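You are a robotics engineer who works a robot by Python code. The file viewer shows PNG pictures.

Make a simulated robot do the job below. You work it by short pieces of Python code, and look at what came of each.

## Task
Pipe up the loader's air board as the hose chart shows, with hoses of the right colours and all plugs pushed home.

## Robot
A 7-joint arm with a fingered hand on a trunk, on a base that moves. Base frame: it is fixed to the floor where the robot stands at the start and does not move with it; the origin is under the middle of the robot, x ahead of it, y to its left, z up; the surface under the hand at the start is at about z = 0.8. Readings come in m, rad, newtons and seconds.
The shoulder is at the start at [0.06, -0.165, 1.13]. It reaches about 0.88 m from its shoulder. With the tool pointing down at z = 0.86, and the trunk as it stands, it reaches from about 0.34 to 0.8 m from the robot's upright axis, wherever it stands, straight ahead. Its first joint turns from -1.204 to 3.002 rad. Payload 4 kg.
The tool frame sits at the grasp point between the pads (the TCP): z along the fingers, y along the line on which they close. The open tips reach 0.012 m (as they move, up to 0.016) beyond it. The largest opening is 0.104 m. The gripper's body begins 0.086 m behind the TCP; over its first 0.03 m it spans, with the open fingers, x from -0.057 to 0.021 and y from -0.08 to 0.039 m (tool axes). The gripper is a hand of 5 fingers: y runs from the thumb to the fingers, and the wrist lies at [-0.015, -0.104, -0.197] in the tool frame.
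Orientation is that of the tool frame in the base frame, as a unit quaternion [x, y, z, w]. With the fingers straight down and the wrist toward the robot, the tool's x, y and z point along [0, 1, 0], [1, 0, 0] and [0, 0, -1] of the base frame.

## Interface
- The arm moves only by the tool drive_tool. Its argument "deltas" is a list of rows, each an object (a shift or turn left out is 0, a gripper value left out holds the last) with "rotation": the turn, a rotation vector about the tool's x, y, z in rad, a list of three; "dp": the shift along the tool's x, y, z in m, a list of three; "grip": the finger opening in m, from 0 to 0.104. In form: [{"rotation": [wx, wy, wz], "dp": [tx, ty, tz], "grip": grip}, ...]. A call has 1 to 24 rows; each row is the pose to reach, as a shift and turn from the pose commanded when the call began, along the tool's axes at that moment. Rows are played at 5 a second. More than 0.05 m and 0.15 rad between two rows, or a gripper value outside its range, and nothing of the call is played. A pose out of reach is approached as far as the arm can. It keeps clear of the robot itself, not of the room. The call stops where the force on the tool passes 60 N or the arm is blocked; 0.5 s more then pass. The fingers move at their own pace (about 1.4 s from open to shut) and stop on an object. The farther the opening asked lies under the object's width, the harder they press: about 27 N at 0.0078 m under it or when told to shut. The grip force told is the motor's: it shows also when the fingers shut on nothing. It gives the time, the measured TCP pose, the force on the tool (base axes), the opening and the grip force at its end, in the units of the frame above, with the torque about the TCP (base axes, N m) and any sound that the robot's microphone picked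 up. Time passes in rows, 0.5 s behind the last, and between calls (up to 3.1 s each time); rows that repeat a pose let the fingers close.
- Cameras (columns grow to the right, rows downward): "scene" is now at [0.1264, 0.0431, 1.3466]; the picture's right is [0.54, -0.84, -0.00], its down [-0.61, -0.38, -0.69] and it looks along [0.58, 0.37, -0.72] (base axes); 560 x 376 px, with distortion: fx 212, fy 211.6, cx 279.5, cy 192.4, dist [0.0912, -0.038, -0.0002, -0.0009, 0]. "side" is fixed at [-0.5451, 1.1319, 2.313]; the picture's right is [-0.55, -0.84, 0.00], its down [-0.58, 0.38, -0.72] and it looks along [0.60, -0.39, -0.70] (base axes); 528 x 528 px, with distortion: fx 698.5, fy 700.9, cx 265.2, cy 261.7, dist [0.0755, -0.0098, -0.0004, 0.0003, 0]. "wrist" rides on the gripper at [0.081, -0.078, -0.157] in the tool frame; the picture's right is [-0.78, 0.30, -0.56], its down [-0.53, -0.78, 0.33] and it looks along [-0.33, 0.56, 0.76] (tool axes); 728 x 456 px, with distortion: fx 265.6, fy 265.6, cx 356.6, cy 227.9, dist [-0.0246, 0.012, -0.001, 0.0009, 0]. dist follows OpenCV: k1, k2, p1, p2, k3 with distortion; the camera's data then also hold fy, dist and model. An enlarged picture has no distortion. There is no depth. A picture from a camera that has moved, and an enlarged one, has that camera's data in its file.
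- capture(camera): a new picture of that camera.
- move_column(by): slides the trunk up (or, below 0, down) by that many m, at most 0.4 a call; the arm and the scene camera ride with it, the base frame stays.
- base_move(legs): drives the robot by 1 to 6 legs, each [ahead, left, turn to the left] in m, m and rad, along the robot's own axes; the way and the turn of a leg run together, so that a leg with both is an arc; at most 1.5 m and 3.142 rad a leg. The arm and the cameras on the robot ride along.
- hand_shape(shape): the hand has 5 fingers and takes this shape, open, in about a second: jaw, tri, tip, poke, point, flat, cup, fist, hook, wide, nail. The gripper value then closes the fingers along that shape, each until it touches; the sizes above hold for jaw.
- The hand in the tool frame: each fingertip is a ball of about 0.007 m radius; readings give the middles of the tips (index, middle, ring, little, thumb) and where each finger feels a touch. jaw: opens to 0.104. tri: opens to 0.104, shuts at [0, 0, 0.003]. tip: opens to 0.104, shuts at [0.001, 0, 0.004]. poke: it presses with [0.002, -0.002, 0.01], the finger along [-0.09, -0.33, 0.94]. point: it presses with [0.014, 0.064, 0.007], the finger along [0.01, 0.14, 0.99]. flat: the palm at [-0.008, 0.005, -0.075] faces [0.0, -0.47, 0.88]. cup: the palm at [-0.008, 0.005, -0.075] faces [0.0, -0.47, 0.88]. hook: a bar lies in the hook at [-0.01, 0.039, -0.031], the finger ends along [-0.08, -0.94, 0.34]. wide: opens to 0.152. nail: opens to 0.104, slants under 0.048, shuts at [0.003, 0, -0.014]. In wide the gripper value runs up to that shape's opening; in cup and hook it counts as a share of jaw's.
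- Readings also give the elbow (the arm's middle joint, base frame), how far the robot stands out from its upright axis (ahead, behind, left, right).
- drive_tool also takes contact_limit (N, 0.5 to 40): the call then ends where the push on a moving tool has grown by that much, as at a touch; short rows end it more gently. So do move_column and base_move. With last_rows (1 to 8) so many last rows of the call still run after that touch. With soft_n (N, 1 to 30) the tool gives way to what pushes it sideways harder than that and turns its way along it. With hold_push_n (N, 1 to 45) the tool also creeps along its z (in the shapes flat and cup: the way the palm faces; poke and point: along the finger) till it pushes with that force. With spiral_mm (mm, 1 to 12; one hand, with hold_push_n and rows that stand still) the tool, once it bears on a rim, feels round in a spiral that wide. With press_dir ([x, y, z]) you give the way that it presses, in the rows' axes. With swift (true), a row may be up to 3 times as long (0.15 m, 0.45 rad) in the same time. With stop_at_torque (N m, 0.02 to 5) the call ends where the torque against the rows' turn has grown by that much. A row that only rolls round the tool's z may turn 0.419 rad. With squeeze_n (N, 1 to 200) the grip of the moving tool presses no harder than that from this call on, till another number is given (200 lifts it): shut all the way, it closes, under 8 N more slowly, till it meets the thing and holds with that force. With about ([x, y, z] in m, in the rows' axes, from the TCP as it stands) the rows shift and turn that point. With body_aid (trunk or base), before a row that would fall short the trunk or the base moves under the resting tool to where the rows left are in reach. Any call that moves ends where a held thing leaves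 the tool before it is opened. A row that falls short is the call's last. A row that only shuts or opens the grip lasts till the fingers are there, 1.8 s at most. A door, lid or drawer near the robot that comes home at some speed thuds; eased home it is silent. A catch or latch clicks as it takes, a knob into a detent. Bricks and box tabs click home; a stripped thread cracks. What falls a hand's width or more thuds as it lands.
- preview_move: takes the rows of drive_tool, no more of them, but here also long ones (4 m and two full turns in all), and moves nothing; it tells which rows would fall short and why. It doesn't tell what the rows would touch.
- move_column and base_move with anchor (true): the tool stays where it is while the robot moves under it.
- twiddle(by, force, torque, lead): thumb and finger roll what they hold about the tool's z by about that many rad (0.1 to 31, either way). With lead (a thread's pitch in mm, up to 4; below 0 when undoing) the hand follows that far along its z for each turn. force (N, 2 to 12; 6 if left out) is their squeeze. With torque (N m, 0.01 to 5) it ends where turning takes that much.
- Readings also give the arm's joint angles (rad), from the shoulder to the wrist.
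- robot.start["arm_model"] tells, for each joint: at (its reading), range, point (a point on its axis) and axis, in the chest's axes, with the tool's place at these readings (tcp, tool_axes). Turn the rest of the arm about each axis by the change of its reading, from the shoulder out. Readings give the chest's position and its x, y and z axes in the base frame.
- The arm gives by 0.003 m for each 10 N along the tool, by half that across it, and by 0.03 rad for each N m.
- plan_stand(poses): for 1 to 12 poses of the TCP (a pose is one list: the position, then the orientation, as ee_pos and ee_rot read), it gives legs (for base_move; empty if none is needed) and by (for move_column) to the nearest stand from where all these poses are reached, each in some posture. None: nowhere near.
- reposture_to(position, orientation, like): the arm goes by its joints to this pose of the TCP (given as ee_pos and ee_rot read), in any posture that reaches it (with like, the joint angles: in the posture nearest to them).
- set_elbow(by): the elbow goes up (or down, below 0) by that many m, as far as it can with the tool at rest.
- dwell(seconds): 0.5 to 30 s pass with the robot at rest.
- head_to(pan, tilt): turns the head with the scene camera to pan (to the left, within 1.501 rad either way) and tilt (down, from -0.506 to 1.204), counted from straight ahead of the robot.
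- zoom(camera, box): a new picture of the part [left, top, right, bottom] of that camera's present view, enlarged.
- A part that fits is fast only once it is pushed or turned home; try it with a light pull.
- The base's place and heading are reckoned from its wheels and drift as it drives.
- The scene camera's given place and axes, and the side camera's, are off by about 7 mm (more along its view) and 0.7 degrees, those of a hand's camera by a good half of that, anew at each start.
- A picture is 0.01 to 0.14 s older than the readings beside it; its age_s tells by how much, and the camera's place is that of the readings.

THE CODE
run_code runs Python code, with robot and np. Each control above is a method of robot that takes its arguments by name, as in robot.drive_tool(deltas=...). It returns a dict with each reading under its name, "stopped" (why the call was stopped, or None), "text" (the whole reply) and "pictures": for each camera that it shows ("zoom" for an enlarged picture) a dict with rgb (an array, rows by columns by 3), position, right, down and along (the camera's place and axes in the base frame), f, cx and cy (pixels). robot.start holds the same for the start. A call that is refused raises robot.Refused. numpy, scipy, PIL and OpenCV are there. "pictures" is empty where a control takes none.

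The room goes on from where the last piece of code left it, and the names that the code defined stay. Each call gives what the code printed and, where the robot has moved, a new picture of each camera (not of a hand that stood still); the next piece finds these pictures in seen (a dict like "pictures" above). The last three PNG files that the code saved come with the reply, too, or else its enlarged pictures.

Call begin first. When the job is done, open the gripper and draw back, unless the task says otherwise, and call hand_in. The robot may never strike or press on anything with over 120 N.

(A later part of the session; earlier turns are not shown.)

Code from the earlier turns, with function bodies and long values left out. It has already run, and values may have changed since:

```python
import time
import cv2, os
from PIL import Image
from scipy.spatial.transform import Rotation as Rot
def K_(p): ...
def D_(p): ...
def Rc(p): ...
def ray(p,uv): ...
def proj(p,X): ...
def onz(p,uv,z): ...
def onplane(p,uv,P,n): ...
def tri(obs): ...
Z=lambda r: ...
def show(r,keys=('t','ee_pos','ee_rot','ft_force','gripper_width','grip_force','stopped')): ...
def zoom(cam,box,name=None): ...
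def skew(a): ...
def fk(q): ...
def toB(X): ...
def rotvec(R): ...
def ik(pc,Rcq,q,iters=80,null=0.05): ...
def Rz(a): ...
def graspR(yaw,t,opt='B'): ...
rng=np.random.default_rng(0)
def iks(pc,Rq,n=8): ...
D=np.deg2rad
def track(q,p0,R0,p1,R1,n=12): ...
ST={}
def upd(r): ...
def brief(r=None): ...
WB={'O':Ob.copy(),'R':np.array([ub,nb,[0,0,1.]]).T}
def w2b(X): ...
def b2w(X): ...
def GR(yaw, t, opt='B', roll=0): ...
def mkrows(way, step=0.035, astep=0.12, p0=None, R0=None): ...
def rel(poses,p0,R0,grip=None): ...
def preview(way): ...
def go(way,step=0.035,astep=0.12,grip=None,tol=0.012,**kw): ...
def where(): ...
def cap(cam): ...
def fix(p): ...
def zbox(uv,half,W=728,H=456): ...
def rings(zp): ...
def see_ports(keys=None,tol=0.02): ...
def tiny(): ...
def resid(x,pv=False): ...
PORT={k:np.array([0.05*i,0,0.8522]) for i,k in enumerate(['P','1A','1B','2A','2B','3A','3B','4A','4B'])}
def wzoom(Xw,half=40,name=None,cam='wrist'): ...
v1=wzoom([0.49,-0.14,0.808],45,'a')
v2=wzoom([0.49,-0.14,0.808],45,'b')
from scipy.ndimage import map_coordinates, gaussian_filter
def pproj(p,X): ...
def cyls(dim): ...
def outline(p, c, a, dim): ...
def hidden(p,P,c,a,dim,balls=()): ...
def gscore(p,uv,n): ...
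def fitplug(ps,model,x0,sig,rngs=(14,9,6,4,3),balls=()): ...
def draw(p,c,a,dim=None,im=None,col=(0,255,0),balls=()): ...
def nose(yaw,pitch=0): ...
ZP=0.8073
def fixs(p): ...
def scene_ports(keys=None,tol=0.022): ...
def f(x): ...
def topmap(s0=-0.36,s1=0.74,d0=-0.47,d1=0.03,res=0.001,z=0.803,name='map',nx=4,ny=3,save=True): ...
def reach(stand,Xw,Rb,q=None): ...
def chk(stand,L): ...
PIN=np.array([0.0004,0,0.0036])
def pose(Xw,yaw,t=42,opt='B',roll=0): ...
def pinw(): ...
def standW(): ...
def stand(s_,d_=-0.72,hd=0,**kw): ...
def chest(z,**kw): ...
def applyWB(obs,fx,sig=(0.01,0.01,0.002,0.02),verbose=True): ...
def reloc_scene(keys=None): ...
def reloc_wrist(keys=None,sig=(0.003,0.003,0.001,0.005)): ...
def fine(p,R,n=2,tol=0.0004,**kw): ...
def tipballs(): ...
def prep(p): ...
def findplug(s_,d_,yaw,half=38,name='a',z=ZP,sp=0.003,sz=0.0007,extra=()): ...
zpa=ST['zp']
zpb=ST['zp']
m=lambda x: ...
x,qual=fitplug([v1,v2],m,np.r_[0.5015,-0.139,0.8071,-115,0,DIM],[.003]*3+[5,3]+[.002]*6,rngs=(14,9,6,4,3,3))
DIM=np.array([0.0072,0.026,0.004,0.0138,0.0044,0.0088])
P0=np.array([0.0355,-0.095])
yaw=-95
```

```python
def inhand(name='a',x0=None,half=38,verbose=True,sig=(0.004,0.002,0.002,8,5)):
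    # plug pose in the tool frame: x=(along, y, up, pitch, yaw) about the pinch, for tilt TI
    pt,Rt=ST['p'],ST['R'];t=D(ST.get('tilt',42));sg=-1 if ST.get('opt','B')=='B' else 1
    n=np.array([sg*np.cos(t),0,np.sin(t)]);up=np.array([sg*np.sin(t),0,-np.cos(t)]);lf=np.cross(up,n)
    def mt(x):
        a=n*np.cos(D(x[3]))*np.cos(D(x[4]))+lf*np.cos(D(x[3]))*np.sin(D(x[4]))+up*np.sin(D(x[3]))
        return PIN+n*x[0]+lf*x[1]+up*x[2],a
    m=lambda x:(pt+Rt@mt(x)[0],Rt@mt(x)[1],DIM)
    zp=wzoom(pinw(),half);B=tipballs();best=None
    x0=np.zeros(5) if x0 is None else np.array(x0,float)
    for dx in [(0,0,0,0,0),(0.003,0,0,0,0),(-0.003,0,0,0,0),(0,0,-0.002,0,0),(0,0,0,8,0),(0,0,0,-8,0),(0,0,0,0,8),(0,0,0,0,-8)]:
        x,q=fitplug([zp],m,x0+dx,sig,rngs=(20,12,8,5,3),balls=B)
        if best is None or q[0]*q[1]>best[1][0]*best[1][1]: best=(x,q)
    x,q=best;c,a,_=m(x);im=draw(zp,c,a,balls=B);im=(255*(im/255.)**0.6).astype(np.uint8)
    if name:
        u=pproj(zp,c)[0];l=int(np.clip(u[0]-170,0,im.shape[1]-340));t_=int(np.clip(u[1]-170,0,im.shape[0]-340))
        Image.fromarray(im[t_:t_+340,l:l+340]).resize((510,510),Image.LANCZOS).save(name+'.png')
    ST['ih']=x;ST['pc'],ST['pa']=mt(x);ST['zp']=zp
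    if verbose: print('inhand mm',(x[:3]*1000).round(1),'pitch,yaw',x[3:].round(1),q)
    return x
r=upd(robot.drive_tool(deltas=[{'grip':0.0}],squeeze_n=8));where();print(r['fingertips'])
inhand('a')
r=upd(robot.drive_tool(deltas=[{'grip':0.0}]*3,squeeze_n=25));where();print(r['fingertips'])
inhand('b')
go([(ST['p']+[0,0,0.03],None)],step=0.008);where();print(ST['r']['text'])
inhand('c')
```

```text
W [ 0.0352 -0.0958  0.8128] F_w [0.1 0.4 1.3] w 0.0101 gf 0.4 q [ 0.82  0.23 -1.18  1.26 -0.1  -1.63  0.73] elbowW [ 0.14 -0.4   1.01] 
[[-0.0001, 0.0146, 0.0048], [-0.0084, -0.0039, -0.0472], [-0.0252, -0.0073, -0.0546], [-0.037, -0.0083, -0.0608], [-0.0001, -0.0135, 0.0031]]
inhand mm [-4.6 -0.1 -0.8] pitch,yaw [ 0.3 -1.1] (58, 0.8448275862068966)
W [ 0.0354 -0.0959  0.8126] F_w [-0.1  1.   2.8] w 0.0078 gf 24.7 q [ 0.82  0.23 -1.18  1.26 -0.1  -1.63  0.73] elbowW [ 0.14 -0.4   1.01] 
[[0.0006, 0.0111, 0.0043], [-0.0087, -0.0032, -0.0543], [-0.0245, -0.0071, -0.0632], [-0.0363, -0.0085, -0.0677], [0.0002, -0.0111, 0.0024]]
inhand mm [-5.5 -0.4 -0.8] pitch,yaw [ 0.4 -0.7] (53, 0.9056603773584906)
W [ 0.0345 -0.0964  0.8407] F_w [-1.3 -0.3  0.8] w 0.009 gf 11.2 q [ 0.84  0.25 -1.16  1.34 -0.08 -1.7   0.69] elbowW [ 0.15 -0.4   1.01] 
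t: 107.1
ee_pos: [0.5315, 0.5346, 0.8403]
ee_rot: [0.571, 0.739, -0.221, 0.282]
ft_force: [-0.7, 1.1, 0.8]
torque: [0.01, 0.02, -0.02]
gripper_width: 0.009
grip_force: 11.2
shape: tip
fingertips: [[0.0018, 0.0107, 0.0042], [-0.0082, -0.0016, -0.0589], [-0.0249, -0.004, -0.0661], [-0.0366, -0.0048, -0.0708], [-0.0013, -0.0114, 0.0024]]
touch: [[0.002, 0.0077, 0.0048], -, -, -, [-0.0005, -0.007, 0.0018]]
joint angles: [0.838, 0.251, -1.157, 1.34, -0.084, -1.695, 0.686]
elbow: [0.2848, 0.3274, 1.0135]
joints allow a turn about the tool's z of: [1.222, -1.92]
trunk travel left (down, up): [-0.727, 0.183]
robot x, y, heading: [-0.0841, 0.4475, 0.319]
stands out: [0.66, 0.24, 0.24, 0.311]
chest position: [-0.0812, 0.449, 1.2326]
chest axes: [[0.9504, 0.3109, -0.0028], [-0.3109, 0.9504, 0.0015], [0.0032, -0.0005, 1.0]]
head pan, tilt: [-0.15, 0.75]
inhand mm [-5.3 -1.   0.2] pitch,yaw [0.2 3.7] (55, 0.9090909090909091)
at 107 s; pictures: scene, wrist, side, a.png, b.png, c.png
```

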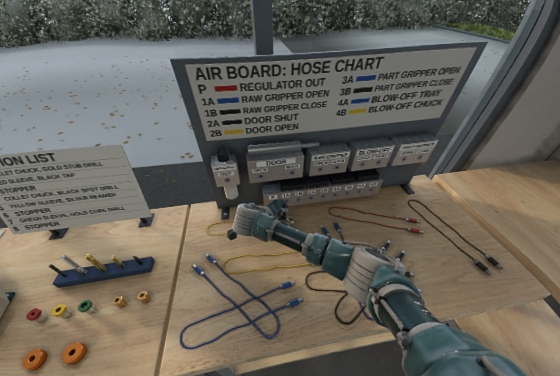

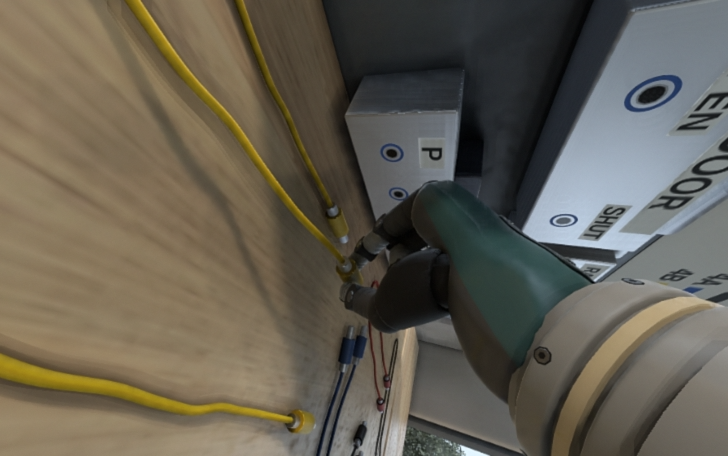

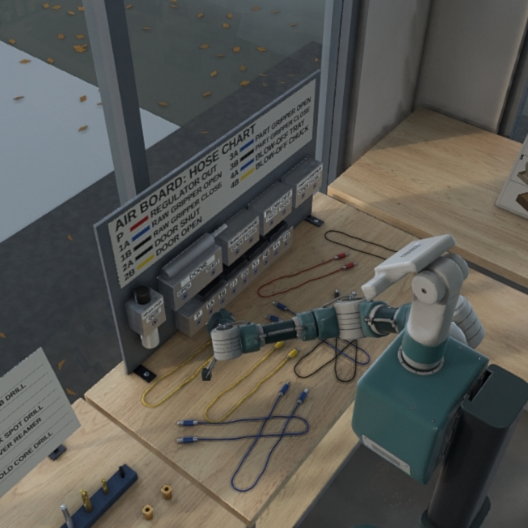

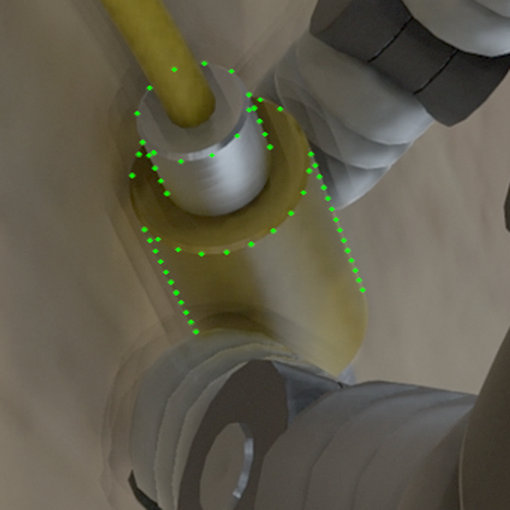

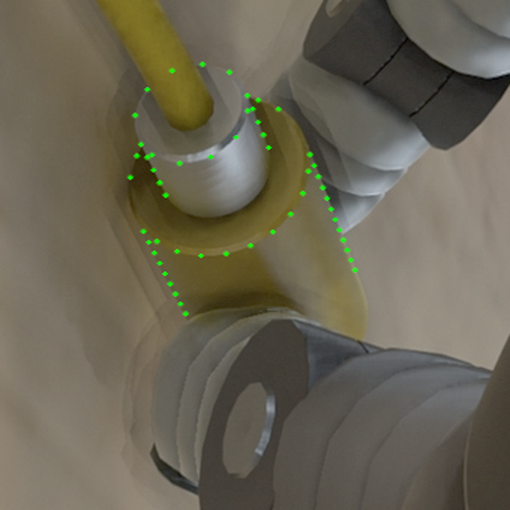

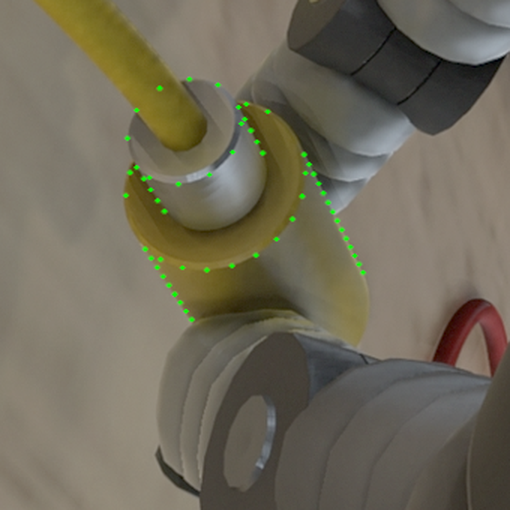

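```python
way=[pose([0.08,-0.13,0.87],-70),pose([0.2,-0.11,0.87],0),pose([0.2,-0.05,0.8522],0)]
print(preview(way))
go(way,step=0.02,astep=0.08);where();print(ST['r']['fingertips'],ST['r'].get('touch'))
reloc_wrist()
inhand('a',x0=[-0.003,0,0,0,3])
wzoom(pinw(),31,'b',cam='scene');wzoom(pinw(),44,'c',cam='side');
```

```text
every row is in reach
fingertips at the last pose, as now bent (base frame): [[0.625, 0.405, 0.851], [0.596, 0.381, 0.904], [0.604, 0.382, 0.921], [0.61, 0.382, 0.932], [0.633, 0.383, 0.854]]
W [ 0.202  -0.0537  0.857 ] F_w [-0.5  0.1 -0.1] w 0.0095 gf 11.2 q [ 1.66  0.88 -2.4   1.25  0.28  0.5   0.26] elbowW [ 0.33 -0.43  1.21] 
[[0.0011, 0.0114, 0.0042], [-0.0082, -0.0016, -0.0589], [-0.0249, -0.004, -0.0661], [-0.0366, -0.0048, -0.0708], [-0.0002, -0.0118, 0.0021]] [[0.0001, 0.0071, 0.004], None, None, None, [0.0012, -0.0076, 0.0028]]
reloc n=7 [ 0.6 -0.5 -0.4  2.4] rms 0.08 z0 -0.8
inhand mm [-10.6  -3.   -0.6] pitch,yaw [-10.4  13.2] (64, 0.71875)
at 115 s; pictures: scene, wrist, side, a.png, b.png, c.png
```

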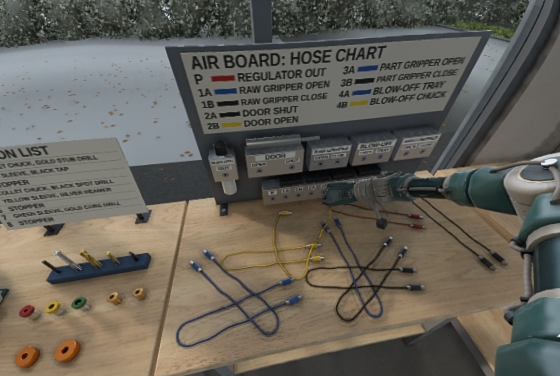

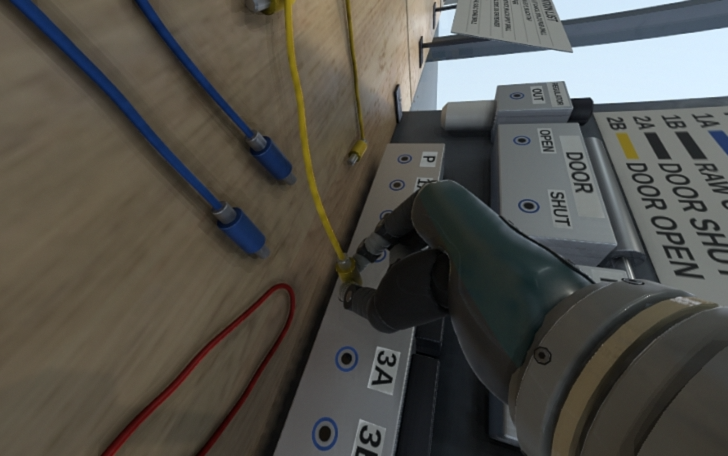

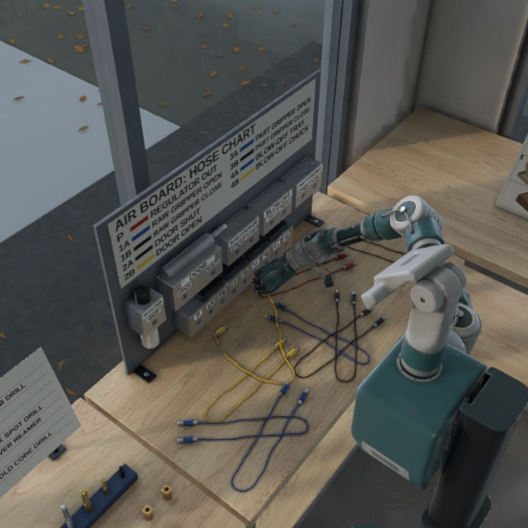

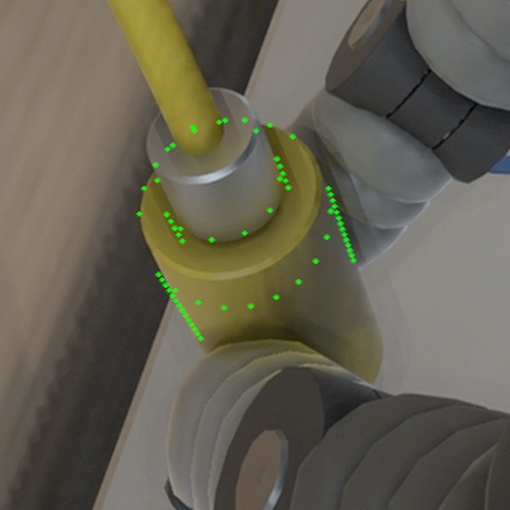

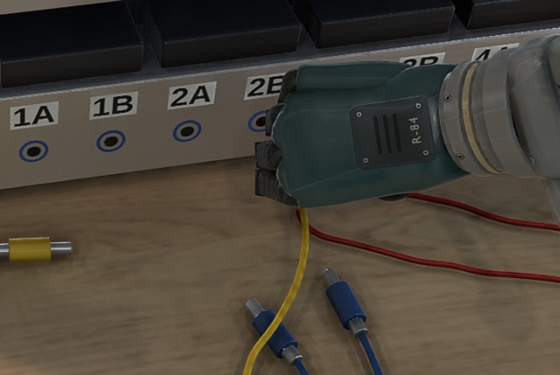

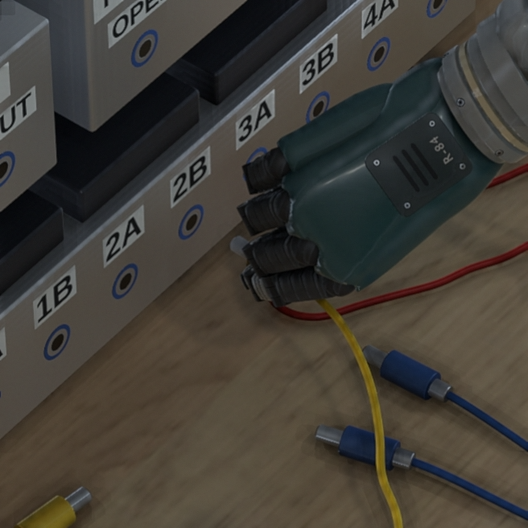

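```python
def outline(p,c,a,dim):
    v=p['position']-c;va=v@a;w=v-va*a;dw=np.linalg.norm(w);w=w/dw;u=np.cross(a,w);P=[];T=[];I=[]
    for ci,(r,h0,h1) in enumerate(cyls(dim)):
        th=np.arccos(min(r/dw,1));f=np.linspace(0.08,0.92,[12,7,5][ci]);hh=(h0+f*(h1-h0))[:,None]
        for sg in (1,-1):
            P.append(c+a*hh+r*(w*np.cos(th)+sg*u*np.sin(th)));T.append(np.tile(a,(len(f),1)));I.append(np.tile([ci,0,1],(len(f),1)))
        for ei,h in enumerate((h0,h1)):
            facing=(va-h)*(1 if ei else -1)>0
            base=(ci==1 and ei==0) or (ci==2 and ei==1)
            ph=np.linspace(-1.3,1.3,[11,5,7][ci])[:,None]
            for back in ((0,) if base else (0,1)):
                q=ph+back*np.pi
                P.append(c+a*(h+(0.0002*(1 if ei==0 else -1) if base else 0))+r*(w*np.cos(q)+u*np.sin(q)));T.append(-w*np.sin(q)+u*np.cos(q));I.append(np.tile([ci,1+ei,int(facing or not back)],(len(ph),1)))
    return np.vstack(P),np.vstack(T),np.vstack(I)
SS=np.linspace(0.0005,0.05,40)
def hidden(p,P,c,a,dim,balls=()):
    dd=p['position']-P;dd/=np.linalg.norm(dd,axis=1)[:,None]
    Q=P[:,None]+dd[:,None]*SS[None,:,None]-c;h=Q@a;rr=np.sqrt(np.maximum((Q*Q).sum(2)-h*h,0));hid=np.zeros(len(P),bool)
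    for r,h0,h1 in cyls(dim): hid|=((rr<r-0.0002)&(h>h0+0.0001)&(h<h1-0.0001)).any(1)
    for B,r in balls:
        t=((B-P)*dd).sum(1);hid|=(np.linalg.norm(B-P-dd*np.maximum(t,0)[:,None],axis=1)<r)
    return hid
def escore(p,c,a,dim,balls=(),ok=None,w=1.5):
    prep(p);P,T,I=outline(p,c,a,dim);uv=pproj(p,P);t=pproj(p,P+T*1e-4)-uv;t/=np.linalg.norm(t,axis=1)[:,None]+1e-12;n=np.c_[-t[:,1],t[:,0]]
    if ok is None: ok=(I[:,2]>0)&~hidden(p,P,c,a,dim,balls)
    ss=np.linspace(-w,w,5);U=uv[ok][:,None]+ss[None,:,None]*n[ok][:,None]
    g=gscore(p,U,np.broadcast_to(n[ok][:,None],U.shape)).max(1)
    return float(np.sum(np.minimum(g,4)/4)/(ok.sum()+10)),ok
def search(zp,m,x0,span,sig,B,n=1500,top=6,extra=(),prior=0.01):
    x0=np.array(x0,float);span=np.array(span,float);_,ok=escore(zp,*m(x0),B)
    X=x0+np.clip(rng.normal(0,0.5,(n,len(x0))),-1.3,1.3)*span;X[0]=x0
    sc=np.array([escore(zp,*m(x),B,ok,w=4)[0] for x in X]);res=[]
    for i in list(np.argsort(-sc)[:top])+[0]:
        x,q=fitplug([zp]+list(extra),m,X[i],sig,rngs=(10,6,4,3) if i else (18,10,6,4,3),balls=B)
        res.append((escore(zp,*m(x),B)[0]-prior*np.sum(((x-x0)/span)**2)/len(x0),x,q))
    res.sort(key=lambda r:-r[0]);return res[0][1],(round(res[0][0],2),res[0][2][0],round(res[0][2][1],2))
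def tipballs():
    ft=np.array(ST['r']['fingertips']);out=[]
    for l,r_ in ((0,0.0092),(0.008,0.0095),(0.016,0.0105),(0.026,0.011)): out.append((ST['p']+ST['R']@(ft[4]+np.array([0.1,-0.35,-0.93])*l),r_))
    return out
def crop(zp,c,a,B,name,gam=0.6,size=400):
    im=draw(zp,c,a,balls=B);im=(255*(im/255.)**gam).astype(np.uint8)
    u=pproj(zp,c)[0];l=int(np.clip(u[0]-170,0,im.shape[1]-340));t_=int(np.clip(u[1]-170,0,im.shape[0]-340))
    o=Image.fromarray(im[t_:t_+340,l:l+340]).resize((size,size),Image.LANCZOS)
    if name:o.save(name+'.png')
    return o
YB=0.0
def inhand(name='a',x0=None,half=38,verbose=True,span=(0.005,0.0005,0.002,10,8)):
    pt,Rt=ST['p'],ST['R'];t=D(ST.get('tilt',42));sg=-1 if ST.get('opt','B')=='B' else 1
    n=np.array([sg*np.cos(t),0,np.sin(t)]);up=np.array([sg*np.sin(t),0,-np.cos(t)]);lf=np.cross(up,n)
    ft=np.array(ST['r']['fingertips']);ym=(ft[0,1]+ft[4,1])/2+YB
    def mt(x):
        a=n*np.cos(D(x[3]))*np.cos(D(x[4]))+lf*np.cos(D(x[3]))*np.sin(D(x[4]))+up*np.sin(D(x[3]))
        return PIN+[0,ym,0]+a*x[0]+lf*x[1]+up*x[2],a
    m=lambda x:(pt+Rt@mt(x)[0],Rt@mt(x)[1],DIM)
    zp=wzoom(pinw(),half);B=tipballs()
    x0=np.zeros(5) if x0 is None else np.array(x0,float)
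    x,q=search(zp,m,x0,span,(0.004,0.0001,0.002,8,5),B)
    x[1]=0;x,_=fitplug([zp],m,x,(0.004,0.0001,0.002,8,5),rngs=(8,5,3,3),balls=B)
    c,a,_=m(x);ST['img']=crop(zp,c,a,B,name)
    ST['ih']=x;ST['pc'],ST['pa']=mt(x);ST['zp']=zp
    if verbose: print('inhand mm',(x[:3]*1000).round(1),'pitch,yaw',x[3:].round(1),q)
    return x
def findplug(s_,d_,yaw,half=38,name='a',z=ZP,span=(0.005,0.005,8,0.001,1)):
    zp=wzoom([s_,d_,z],half);m=lambda x:(w2b([x[0],x[1],x[3]]),nose(x[2],x[4]),DIM);B=tipballs()
    x,q=search(zp,m,[s_,d_,yaw,z,0],span,[0.004,0.004,8,0.0004,1],B,n=2500)
    x[3]=z;x,_=fitplug([zp],m,x,[0.004,0.004,8,0.0002,1],rngs=(8,5,3,3),balls=B)
    c,a,_=m(x);ST['img']=crop(zp,c,a,B,name,0.7);ST['zp']=zp
    print('plug',x.round(4),q);return x[:3]
t0=time.time();inhand('a',x0=[-0.003,0,0,0,0]);print(time.time()-t0)
def tipw(): return b2w(ST['p']+ST['R']@(ST['pc']+ST['pa']*0.0268)),WB['R'].T@ST['R']@ST['pa']
print(tipw())
```

```text
inhand mm [-3.4  0.  -2.4] pitch,yaw [-1.7 -5.1] (np.float64(0.8), 64, 0.86)
5.01340389251709
(array([ 0.2037, -0.0278,  0.8514]), array([ 0.0951,  0.9951, -0.0257]))
at 115 s; pictures: a.png
```

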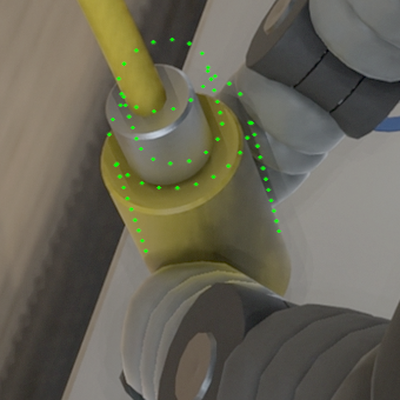

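```python
def handmodel():
    pt,Rt=ST['p'],ST['R'];t=D(ST.get('tilt',42));sg=-1 if ST.get('opt','B')=='B' else 1
    n=np.array([sg*np.cos(t),0,np.sin(t)]);up=np.array([sg*np.sin(t),0,-np.cos(t)]);lf=np.cross(up,n)
    def mt(x):
        a=n*np.cos(D(x[3]))*np.cos(D(x[4]))+lf*np.cos(D(x[3]))*np.sin(D(x[4]))+up*np.sin(D(x[3]))
        return PIN+a*x[0]+lf*x[1]+up*x[2],a
    return mt,(lambda x:(pt+Rt@mt(x)[0],Rt@mt(x)[1],DIM))
mt,m=handmodel();zp=ST['zp'];B=tipballs()
x,q=search(zp,m,[-0.003,-0.001,-0.001,0,0],(0.004,0.002,0.002,8,8),(0.004,0.002,0.002,8,5),B);print(x,q)
c,a,_=m(x);crop(zp,c,a,B,'a',size=600)
dr=c-zp['position'];dr/=np.linalg.norm(dr);print('ray in W',WB['R'].T@dr,'dist',np.linalg.norm(c-zp['position']))
print('tip',b2w(c+a*0.0268),WB['R'].T@a)
# side camera: offset from the ports, then the nose
zs=wzoom(pinw(),44,None,cam='side');zs['_R']=Rc(zs);offs=[]
for cen,aa,bb in rings(zs):
    k=min(PORT,key=lambda k:np.linalg.norm(pproj(zs,w2b(PORT[k]))[0]-cen));print(k,cen,pproj(zs,w2b(PORT[k]))[0]-cen);offs.append((k,pproj(zs,w2b(PORT[k]))[0]-cen))
off=np.median([o for k,o in offs],0);zs['cx']-=off[0];zs['cy']-=off[1]
im=draw(zs,c,a);u=pproj(zs,c+a*0.02)[0].astype(int)
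Image.fromarray(np.hstack([im[u[1]-60:u[1]+60,u[0]-60:u[0]+60],zs['rgb'][u[1]-60:u[1]+60,u[0]-60:u[0]+60]])).resize((960,480),Image.LANCZOS).save('b.png')
```

```text
[-0.0046 -0.0028 -0.001   0.9672 -2.2596] (np.float64(0.85), 64, 0.81)
ray in W [-0.4032  0.8516 -0.3349] dist 0.19611284159604309
tip [ 0.2051 -0.029   0.8539] [0.0456 0.9987 0.0212]
RO [144.0856  47.7263] [-12.4507   3.3429]
at 115 s; pictures: a.png, b.png
```

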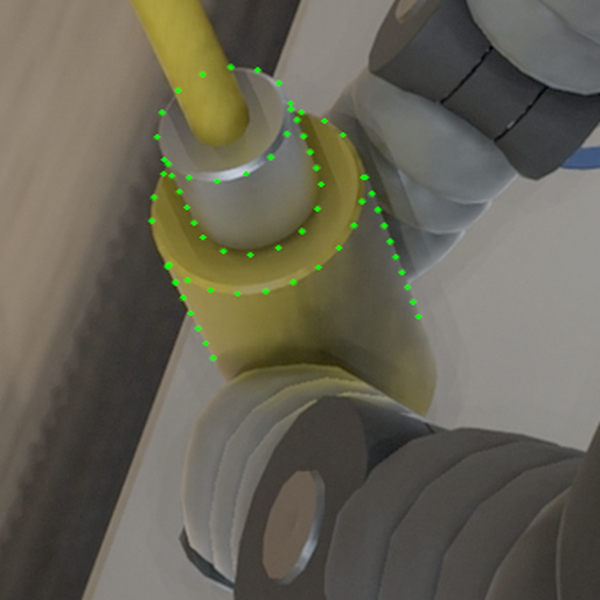

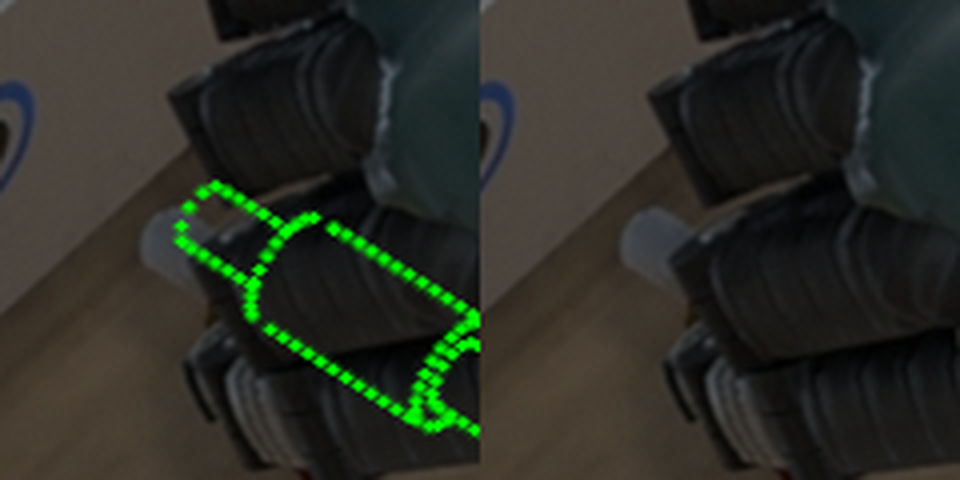

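```python
DIM=np.array([0.0074,0.026,0.004,0.014,0.0045,0.009])
def side_zoom(Xw,half=44):
    zs=wzoom(Xw,half,None,cam='side');zs['_R']=Rc(zs);im=cv2.GaussianBlur(zs['rgb'].astype(float),(0,0),0.8)
    bl=np.clip((im[...,2]-im[...,0])/(im.sum(2)/3+10)-0.15,0,0.3);sc=[]
    # match all ring outlines at once
    th=np.linspace(0,2*np.pi,24,endpoint=False);pts=[]
    for k in PORT:
        u=pproj(zs,np.array([w2b(PORT[k]+0.0078*np.array([np.cos(a),0,np.sin(a)])) for a in th]))
        if u.min()>25 and u.max()<500: pts.append(u)
    pts=np.vstack(pts);g=np.arange(-24,24.1,0.5);bl=gaussian_filter(bl,1.0)
    S=np.array([[map_coordinates(bl,[pts[:,1]+dy,pts[:,0]+dx],order=1).mean() for dx in g] for dy in g]);i,j=np.unravel_index(S.argmax(),S.shape)
    zs['cx']+=g[j];zs['cy']+=g[i];return zs
def side_check(name='b',hw=50):
    c=ST['p']+ST['R']@ST['pc'];a=ST['R']@ST['pa'];zs=side_zoom(b2w(c));u=pproj(zs,c+a*0.02)[0].astype(int);k=5
    sub=zs['rgb'][u[1]-hw:u[1]+hw,u[0]-hw:u[0]+hw];sub=(255*(sub/255.)**0.6).astype(np.uint8)
    big=np.array(Image.fromarray(sub).resize((2*hw*k,2*hw*k),Image.LANCZOS))
    P,T,I=outline(zs,c,a,DIM);ok=(I[:,2]>0)&~hidden(zs,P,c,a,DIM)
    for v in pproj(zs,P)[ok]: cv2.circle(big,(int((v[0]-u[0]+hw+.5)*k),int((v[1]-u[1]+hw+.5)*k)),1,(0,255,0),-1)
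    o=Image.fromarray(big).resize((400,400),Image.LANCZOS)
    if name:o.save(name+'.png')
    return o
def inhand(name='a',x0=None,half=38,verbose=True,span=(0.005,0.002,0.002,10,8),n=1200):
    mt,m=handmodel();ft=np.array(ST['r']['fingertips']);ym=(ft[0,1]+ft[4,1])/2+YB
    zp=wzoom(pinw(),half);B=tipballs()
    x0=np.array([0,0,-0.0015,0,0]) if x0 is None else np.array(x0,float)
    x,q=search(zp,m,x0,span,(0.004,0.002,0.002,8,5),B,n=n)
    c,a,_=m(x);ST['img']=crop(zp,c,a,B,name)
    pc,pa=mt(x);cam=ST['R'].T@(zp['position']-ST['p']);G=pc-pa*((pc-PIN)@pa)
    k=(ym-cam[1])/(G[1]-cam[1]);pc2=cam+(pc-cam)*k
    ST['ih']=x;ST['pc'],ST['pa']=pc2,pa;ST['zp']=zp
    e=pc2-PIN;_,n0=mt(np.zeros(5));up=mt(np.array([0,0,1,0,0]))[0]-PIN
    if verbose: print('inhand along %.1f up %.1f (scale %.3f) pitch %.1f yaw %.1f'%(e@n0*1000,e@up*1000,k,x[3],x[4]),q)
    return x
inhand('a');print(tipw());side_check('b');
```

```text
inhand along 1.2 up -3.2 (scale 1.014) pitch 2.7 yaw -4.2 (np.float64(0.84), 62, 0.68)
(array([ 0.2035, -0.0232,  0.8527]), array([0.0802, 0.9954, 0.0521]))
at 115 s; pictures: a.png, b.png
```

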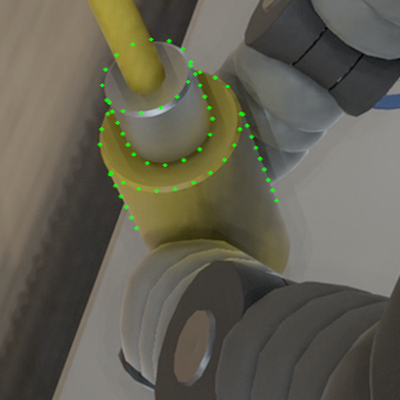

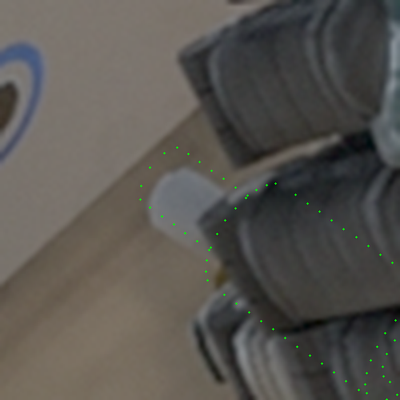

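```python
from scipy.optimize import minimize
def tipballs():
    ft=np.array(ST['r']['fingertips']);out=[]
    for l,r_ in ((0,0.0085),(0.006,0.0088),(0.013,0.009),(0.022,0.0095)): out.append((ST['p']+ST['R']@(ft[4]+np.array([0.05,-0.45,-0.89])*l),r_))
    return out
def tensor(p):
    prep(p)
    if '_T' not in p:
        xx=sum(gx*gx for gx,gy in p['_g']);xy=sum(gx*gy for gx,gy in p['_g']);yy=sum(gy*gy for gx,gy in p['_g'])
        p['_T']={s:np.stack([gaussian_filter(v,s) if s else v for v in (xx,xy,yy)],-1).astype(np.float32) for s in (0,1.5,4)}
    return p['_T']
def es2(p,c,a,dim,ok,s=0):
    P,T,I=outline(p,c,a,dim);P=P[ok];T=T[ok];uv=pproj(p,P);t=pproj(p,P+T*1e-4)-uv;t/=np.linalg.norm(t,axis=1)[:,None]+1e-12
    Tn=tensor(p)[s];co=[uv[:,1],uv[:,0]];v=[map_coordinates(Tn[...,i],co,order=1) for i in range(3)]
    nx,ny=-t[:,1],t[:,0];gn=np.sqrt(np.maximum(v[0]*nx*nx+2*v[1]*nx*ny+v[2]*ny*ny,0));gt=np.sqrt(np.maximum(v[0]+v[2]-gn*gn,0))
    g=np.maximum(gn-gt,0);return float(np.mean(g/(g+5)))
def search(zp,m,x0,span,sig,B,n=800,top=5,prior=0.004):
    x0=np.array(x0,float);span=np.array(span,float);prep(zp)
    def vis(x):
        c,a,dim=m(x);P,T,I=outline(zp,c,a,dim);return (I[:,2]>0)&~hidden(zp,P,c,a,dim,B)
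    ok=vis(x0);Y=np.clip(rng.normal(0,0.5,(n,len(x0))),-1.3,1.3);Y[0]=0
    F=lambda y,ok,s:-es2(zp,*m(x0+y*span),ok,s)+prior*(y@y)
    sc=np.array([F(y,ok,4) for y in Y]);res=[]
    for i in np.argsort(sc)[:top]:
        y=Y[i]
        for s,st in ((4,0.25),(1.5,0.12)):
            ok=vis(x0+y*span);y=minimize(F,y,args=(ok,s),method='Nelder-Mead',options=dict(initial_simplex=np.vstack([y,y+np.eye(len(y))*st]),maxfev=160)).x
        res.append((F(y,vis(x0+y*span),1.5),y))
    res.sort(key=lambda r:r[0]);y=res[0][1]
    for s,st in ((1.5,0.15),(0,0.06)):
        ok=vis(x0+y*span);so=minimize(F,y,args=(ok,s),method='Nelder-Mead',options=dict(initial_simplex=np.vstack([y,y+np.eye(len(y))*st]),maxfev=350));y=so.x
    return x0+y*span,(round(-so.fun,3),int(ok.sum()))
for i in range(3):
    t0=time.time();inhand('a');print(tipw(),time.time()-t0)
o1=ST['img'];o2=side_check(None)
def mont(L,name='a'):
    Image.fromarray(np.hstack([np.array(i) for i in L])).save(name+'.png')
mont([o1,o2])
```

```text
inhand along -0.2 up -3.0 (scale 1.000) pitch 0.9 yaw -1.9 (np.float64(0.588), 69)
(array([ 0.2025, -0.0245,  0.852 ]), array([0.0396, 0.999 , 0.0195])) 4.040114164352417
inhand along -0.3 up -3.0 (scale 0.999) pitch 0.8 yaw -1.8 (np.float64(0.596), 69)
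(array([ 0.2025, -0.0246,  0.852 ]), array([0.0373, 0.9991, 0.0189])) 4.2531797885894775
inhand along -0.3 up -3.0 (scale 1.000) pitch 0.8 yaw -1.8 (np.float64(0.588), 69)
(array([ 0.2025, -0.0246,  0.8519]), array([0.0373, 0.9991, 0.0181])) 4.176140546798706
at 115 s; pictures: a.png
```

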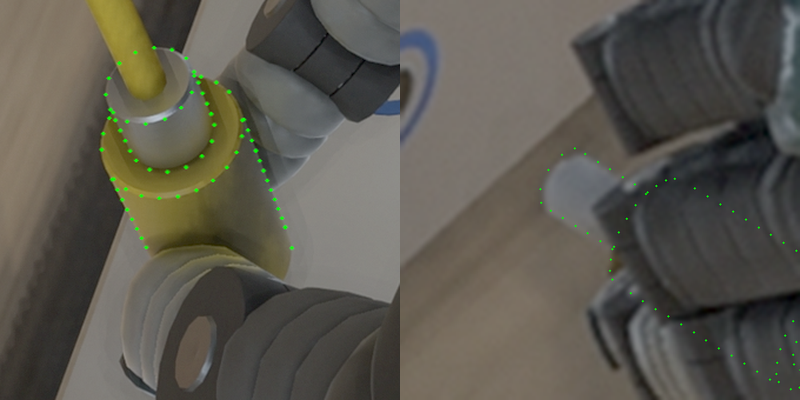

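```python
def rotto(a,b):
    v=np.cross(a,b);s=np.linalg.norm(v);return Rot.from_rotvec(v/(s+1e-12)*np.arctan2(s,a@b)).as_matrix()
def alignpose(port,gap,off=(0,0),rot=True):
    n=WB['R'][:,1];R=rotto(ST['R']@ST['pa'],n)@ST['R'] if rot else ST['R']
    T=w2b(PORT[port]+[off[0],-gap,off[1]]);return T-R@(ST['pc']+ST['pa']*0.027),R
def tipw(): return b2w(ST['p']+ST['R']@(ST['pc']+ST['pa']*0.027)),WB['R'].T@ST['R']@ST['pa']
def terr(port):
    t,a=tipw();return ((t-PORT[port])*1000).round(1),np.rad2deg(a[[0,2]]).round(1)
def shift(dw,n=1,hold=0,**kw):
    d=WB['R']@np.array(dw,float);rows=[{'dp':(ST['R'].T@d*(i+1)/n).tolist()} for i in range(n)];rows+=[rows[-1]]*hold
    return upd(robot.drive_tool(deltas=rows,**kw))
def Fw(): r=ST['r'];return (WB['R'].T@np.array(r.get('mean force',r['ft_force']))).round(1)
def extra(r=None):
    r=r or ST['r'];known={'t','ee_pos','ee_rot','ft_force','mean force','torque','gripper_width','grip_force','shape','fingertips','touch','joint angles','elbow',"joints allow a turn about the tool's z of",'trunk travel left (down, up)','robot x, y, heading','stands out','chest position','chest axes','head pan, tilt','text','pictures','stopped'}
    return {k:v for k,v in r.items() if k not in known}
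port='2B'
go([alignpose(port,0.008)],step=0.006);print(terr(port))
for i in range(3):
    e,_=terr(port)
    if np.hypot(e[0],e[2])<0.35:break
    shift([-e[0]/1000,0,-e[2]/1000]);print(terr(port))
reloc_wrist(sig=(0.002,0.002,0.002,0.002));inhand('a',x0=ST['ih']);print(terr(port))
mont([ST['img'],side_check(None)])
```

```text
(array([ 0.2, -7.8, -1.6]), array([-0. ,  0.2]))
(array([-1.1, -5.8,  0.9]), array([-0. ,  0.2]))
(array([ 0.1, -6.8, -0. ]), array([0.1, 0.2]))
reloc n=7 [1.2 1.  0.7 0.4] rms 0.28 z0 -0.1
inhand along 3.5 up -4.0 (scale 1.023) pitch 0.3 yaw -1.0 (np.float64(0.569), 67)
(array([-1.6, -4.1, -2. ]), array([-0.6, -0.3]))
at 117 s; pictures: scene, wrist, side, a.png
```

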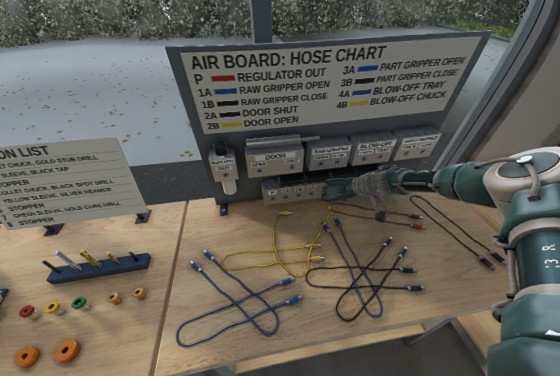

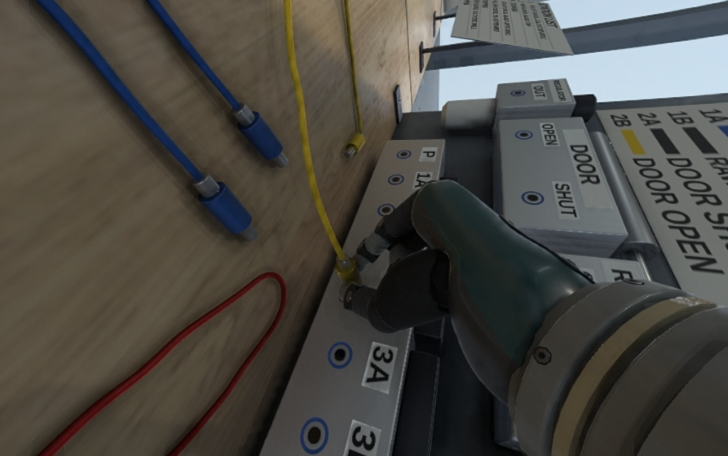

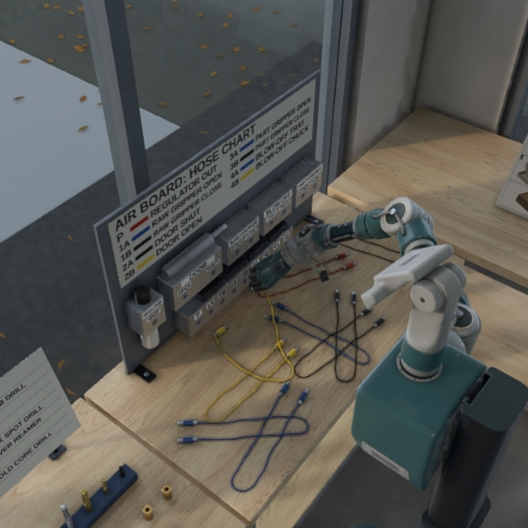

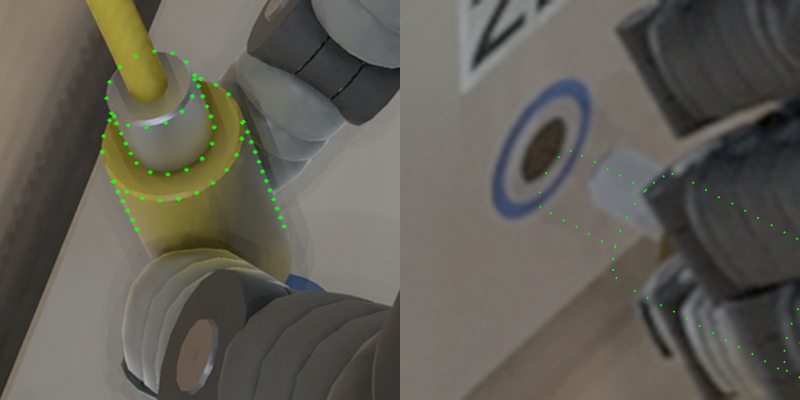

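```python
def inhand(name='a',x0=None,half=38,verbose=True,span=(0.005,0.002,0.003,10,8),n=800):
    mt,m=handmodel()
    zp=wzoom(pinw(),half);B=tipballs()
    x0=np.array([0,-0.0003,-0.002,0,0]) if x0 is None else np.array(x0,float)
    x,q=search(zp,m,x0,span,None,B,n=n)
    c,a,_=m(x);ST['img']=crop(zp,c,a,B,name)
    ST['ih']=x;ST['pc'],ST['pa']=mt(x);ST['zp']=zp
    if verbose: print('inhand along,left,up',(x[:3]*1000).round(1),'pitch,yaw',x[3:].round(1),q)
    return x
for i in range(2): inhand(None);print(terr(port))
mont([ST['img'],side_check(None)])
```

```text
inhand along,left,up [-1.1 -2.  -2.4] pitch,yaw [-0.6  0.3] (np.float64(0.568), 67)
(array([-0.3, -8.6, -0.7]), array([-1.9, -1.2]))
inhand along,left,up [-0.6 -2.1 -2.3] pitch,yaw [ 0.2 -0.8] (np.float64(0.573), 67)
(array([ 0.3, -8.1, -0.3]), array([-0.9, -0.4]))
at 117 s; pictures: a.png
```

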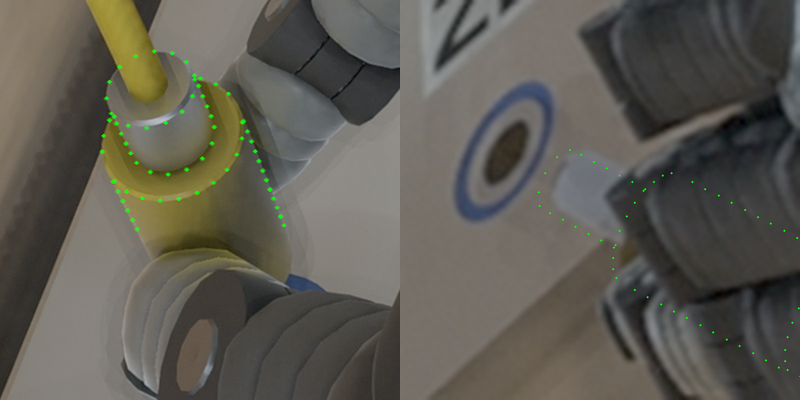

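```python
for i in range(5):
    r=shift([0,0.005,0],n=5,contact_limit=5);print(terr(port),Fw(),r['gripper_width'],r['grip_force'],r['stopped'] and 'STOP',extra())
    if r['stopped']:break
x0=ST['ih'];inhand(None,x0=x0);print(terr(port));mont([ST['img'],side_check(None)])
```

```text
(array([-0.5, -3.4, -0.4]), array([-0.9, -0.4])) [ 0.6 -0.5 -0.4] 0.0095 11.2 None {}
(array([-0. ,  0.9, -0.7]), array([-1. , -0.4])) [-0.7  0.6 -0.6] 0.0094 11.3 None {}
(array([-0.7,  4.9, -1.2]), array([-1. , -0.5])) [-0.5 -2.8  0. ] 0.0086 24.9 None {}
(array([-0.5,  8.6,  0.2]), array([-1. , -0.5])) [-1.7 -5.7  0.3] 0.0073 25.4 None {}
(array([-0.7, 10.4,  0.7]), array([-1. , -0.4])) [ 0.6 -3.4  2.1] 0.0072 25.0 STOP {'stopped in row 4': "the force on the tool changed by as much as was asked; the commanded pose now lies on the row's line, as far along as the tool got"}
inhand along,left,up [-3.3 -1.4 -4. ] pitch,yaw [ 5.  -4.3] (np.float64(0.559), 68)
(array([0.1, 7.6, 0.9]), array([2.5, 4.3]))
at 124 s; pictures: scene, wrist, side, a.png
```

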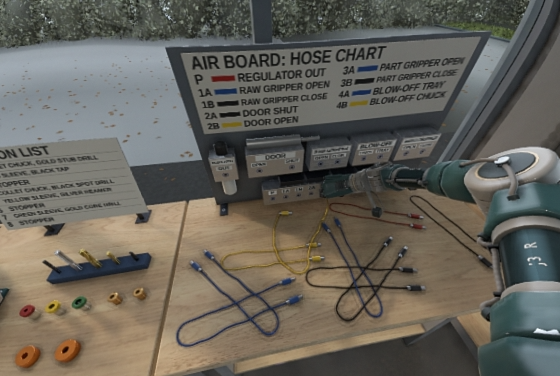

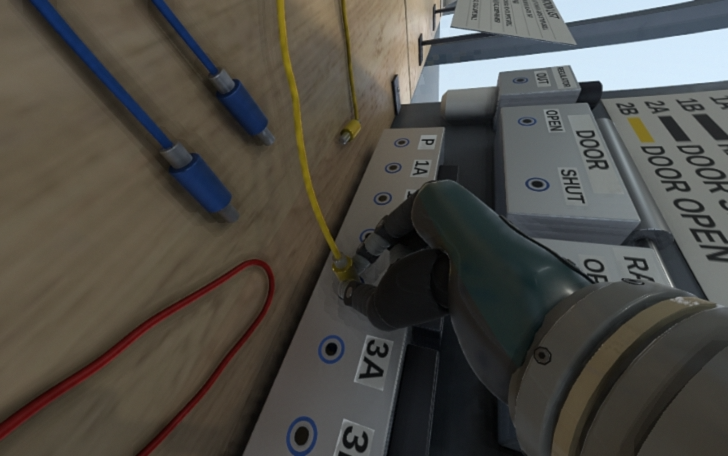

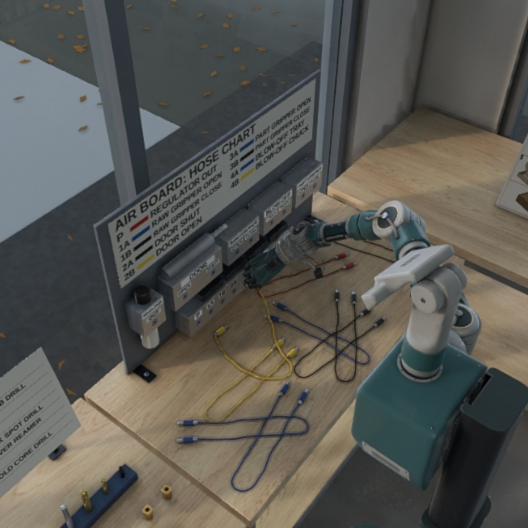

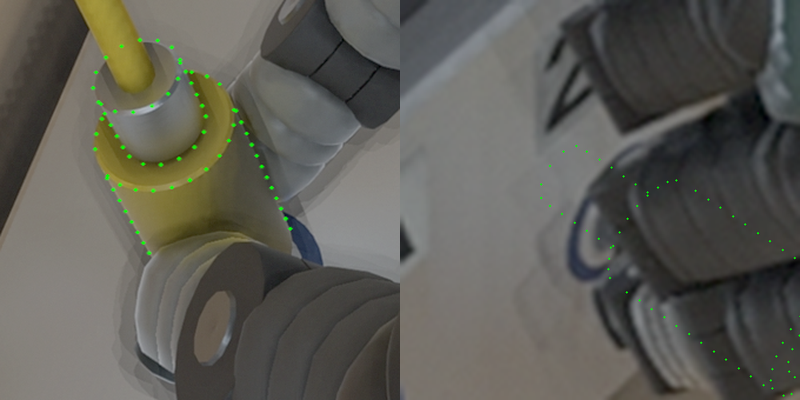

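```python
r=shift([0.0007,0,0.0012]);print(terr(port),Fw())
for i in range(4):
    r=shift([0,0.003,0],n=3,hold=2,contact_limit=12);print(terr(port),Fw(),r['gripper_width'],r['grip_force'],r['stopped'] and 'STOP',extra())
    if r['stopped'] or Fw()[1]<-16:break
print(r['text'])
x0=ST['ih'];inhand(None,x0=x0);print(terr(port));mont([ST['img'],side_check(None)])
```

```text
(array([0.3, 7.7, 1.3]), array([2.4, 4.2])) [-1.2 -3.9  0.2]
(array([0.4, 6.9, 0.6]), array([2.3, 4.1])) [-2.1 -7.5  0.5] 0.0075 24.9 None {}
(array([0.5, 9.8, 1.1]), array([2.3, 4. ])) [ -2.8 -12.1   1.8] 0.0076 25.1 None {}
(array([-0.4, 13.5,  1.5]), array([2.2, 4.1])) [ -2.5 -11.    1.4] 0.0075 25.1 None {'heard': 'snap'}
(array([ 1.6, 13.8,  1.6]), array([2.2, 3.9])) [ -2.  -16.5   3.7] 0.0074 25.1 None {}
t: 128.9
ee_pos: [0.667, 0.4054, 0.8592]
ee_rot: [-0.174, 0.92, 0.069, 0.343]
ft_force: [-16.3, -3.2, 4.2]
mean force: [-16.2, -3.59, 3.72]
torque: [-0.02, 0.08, 0.09]
gripper_width: 0.0074
grip_force: 25.1
shape: tip
fingertips: [[0.001, 0.0103, 0.0041], [-0.0082, -0.0016, -0.0589], [-0.0249, -0.004, -0.0661], [-0.0366, -0.0048, -0.0708], [0.0023, -0.0101, 0.002]]
touch: [[0.0012, 0.0075, 0.0048], -, -, -, [0.003, -0.0069, 0.0038]]
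joint angles: [1.485, 0.759, -2.183, 0.934, 0.035, 0.688, 0.466]
elbow: [0.3343, 0.1798, 1.181]
joints allow a turn about the tool's z of: [1.047, -3.665]
trunk travel left (down, up): [-0.71, 0.2]
robot x, y, heading: [-0.0843, 0.4474, 0.319]
stands out: [0.717, 0.24, 0.24, 0.467]
chest position: [-0.0851, 0.4466, 1.2168]
chest axes: [[0.9505, 0.3106, 0.0004], [-0.3106, 0.9505, 0.0027], [0.0005, -0.0027, 1.0]]
head pan, tilt: [-0.15, 0.75]
inhand along,left,up [-3.   1.9 -4.9] pitch,yaw [ 2.7 -4.6] (np.float64(0.58), 69)
(array([-1.5, 14. , -0.2]), array([2.6, 1.6]))
at 129 s; pictures: scene, wrist, side, a.png
```

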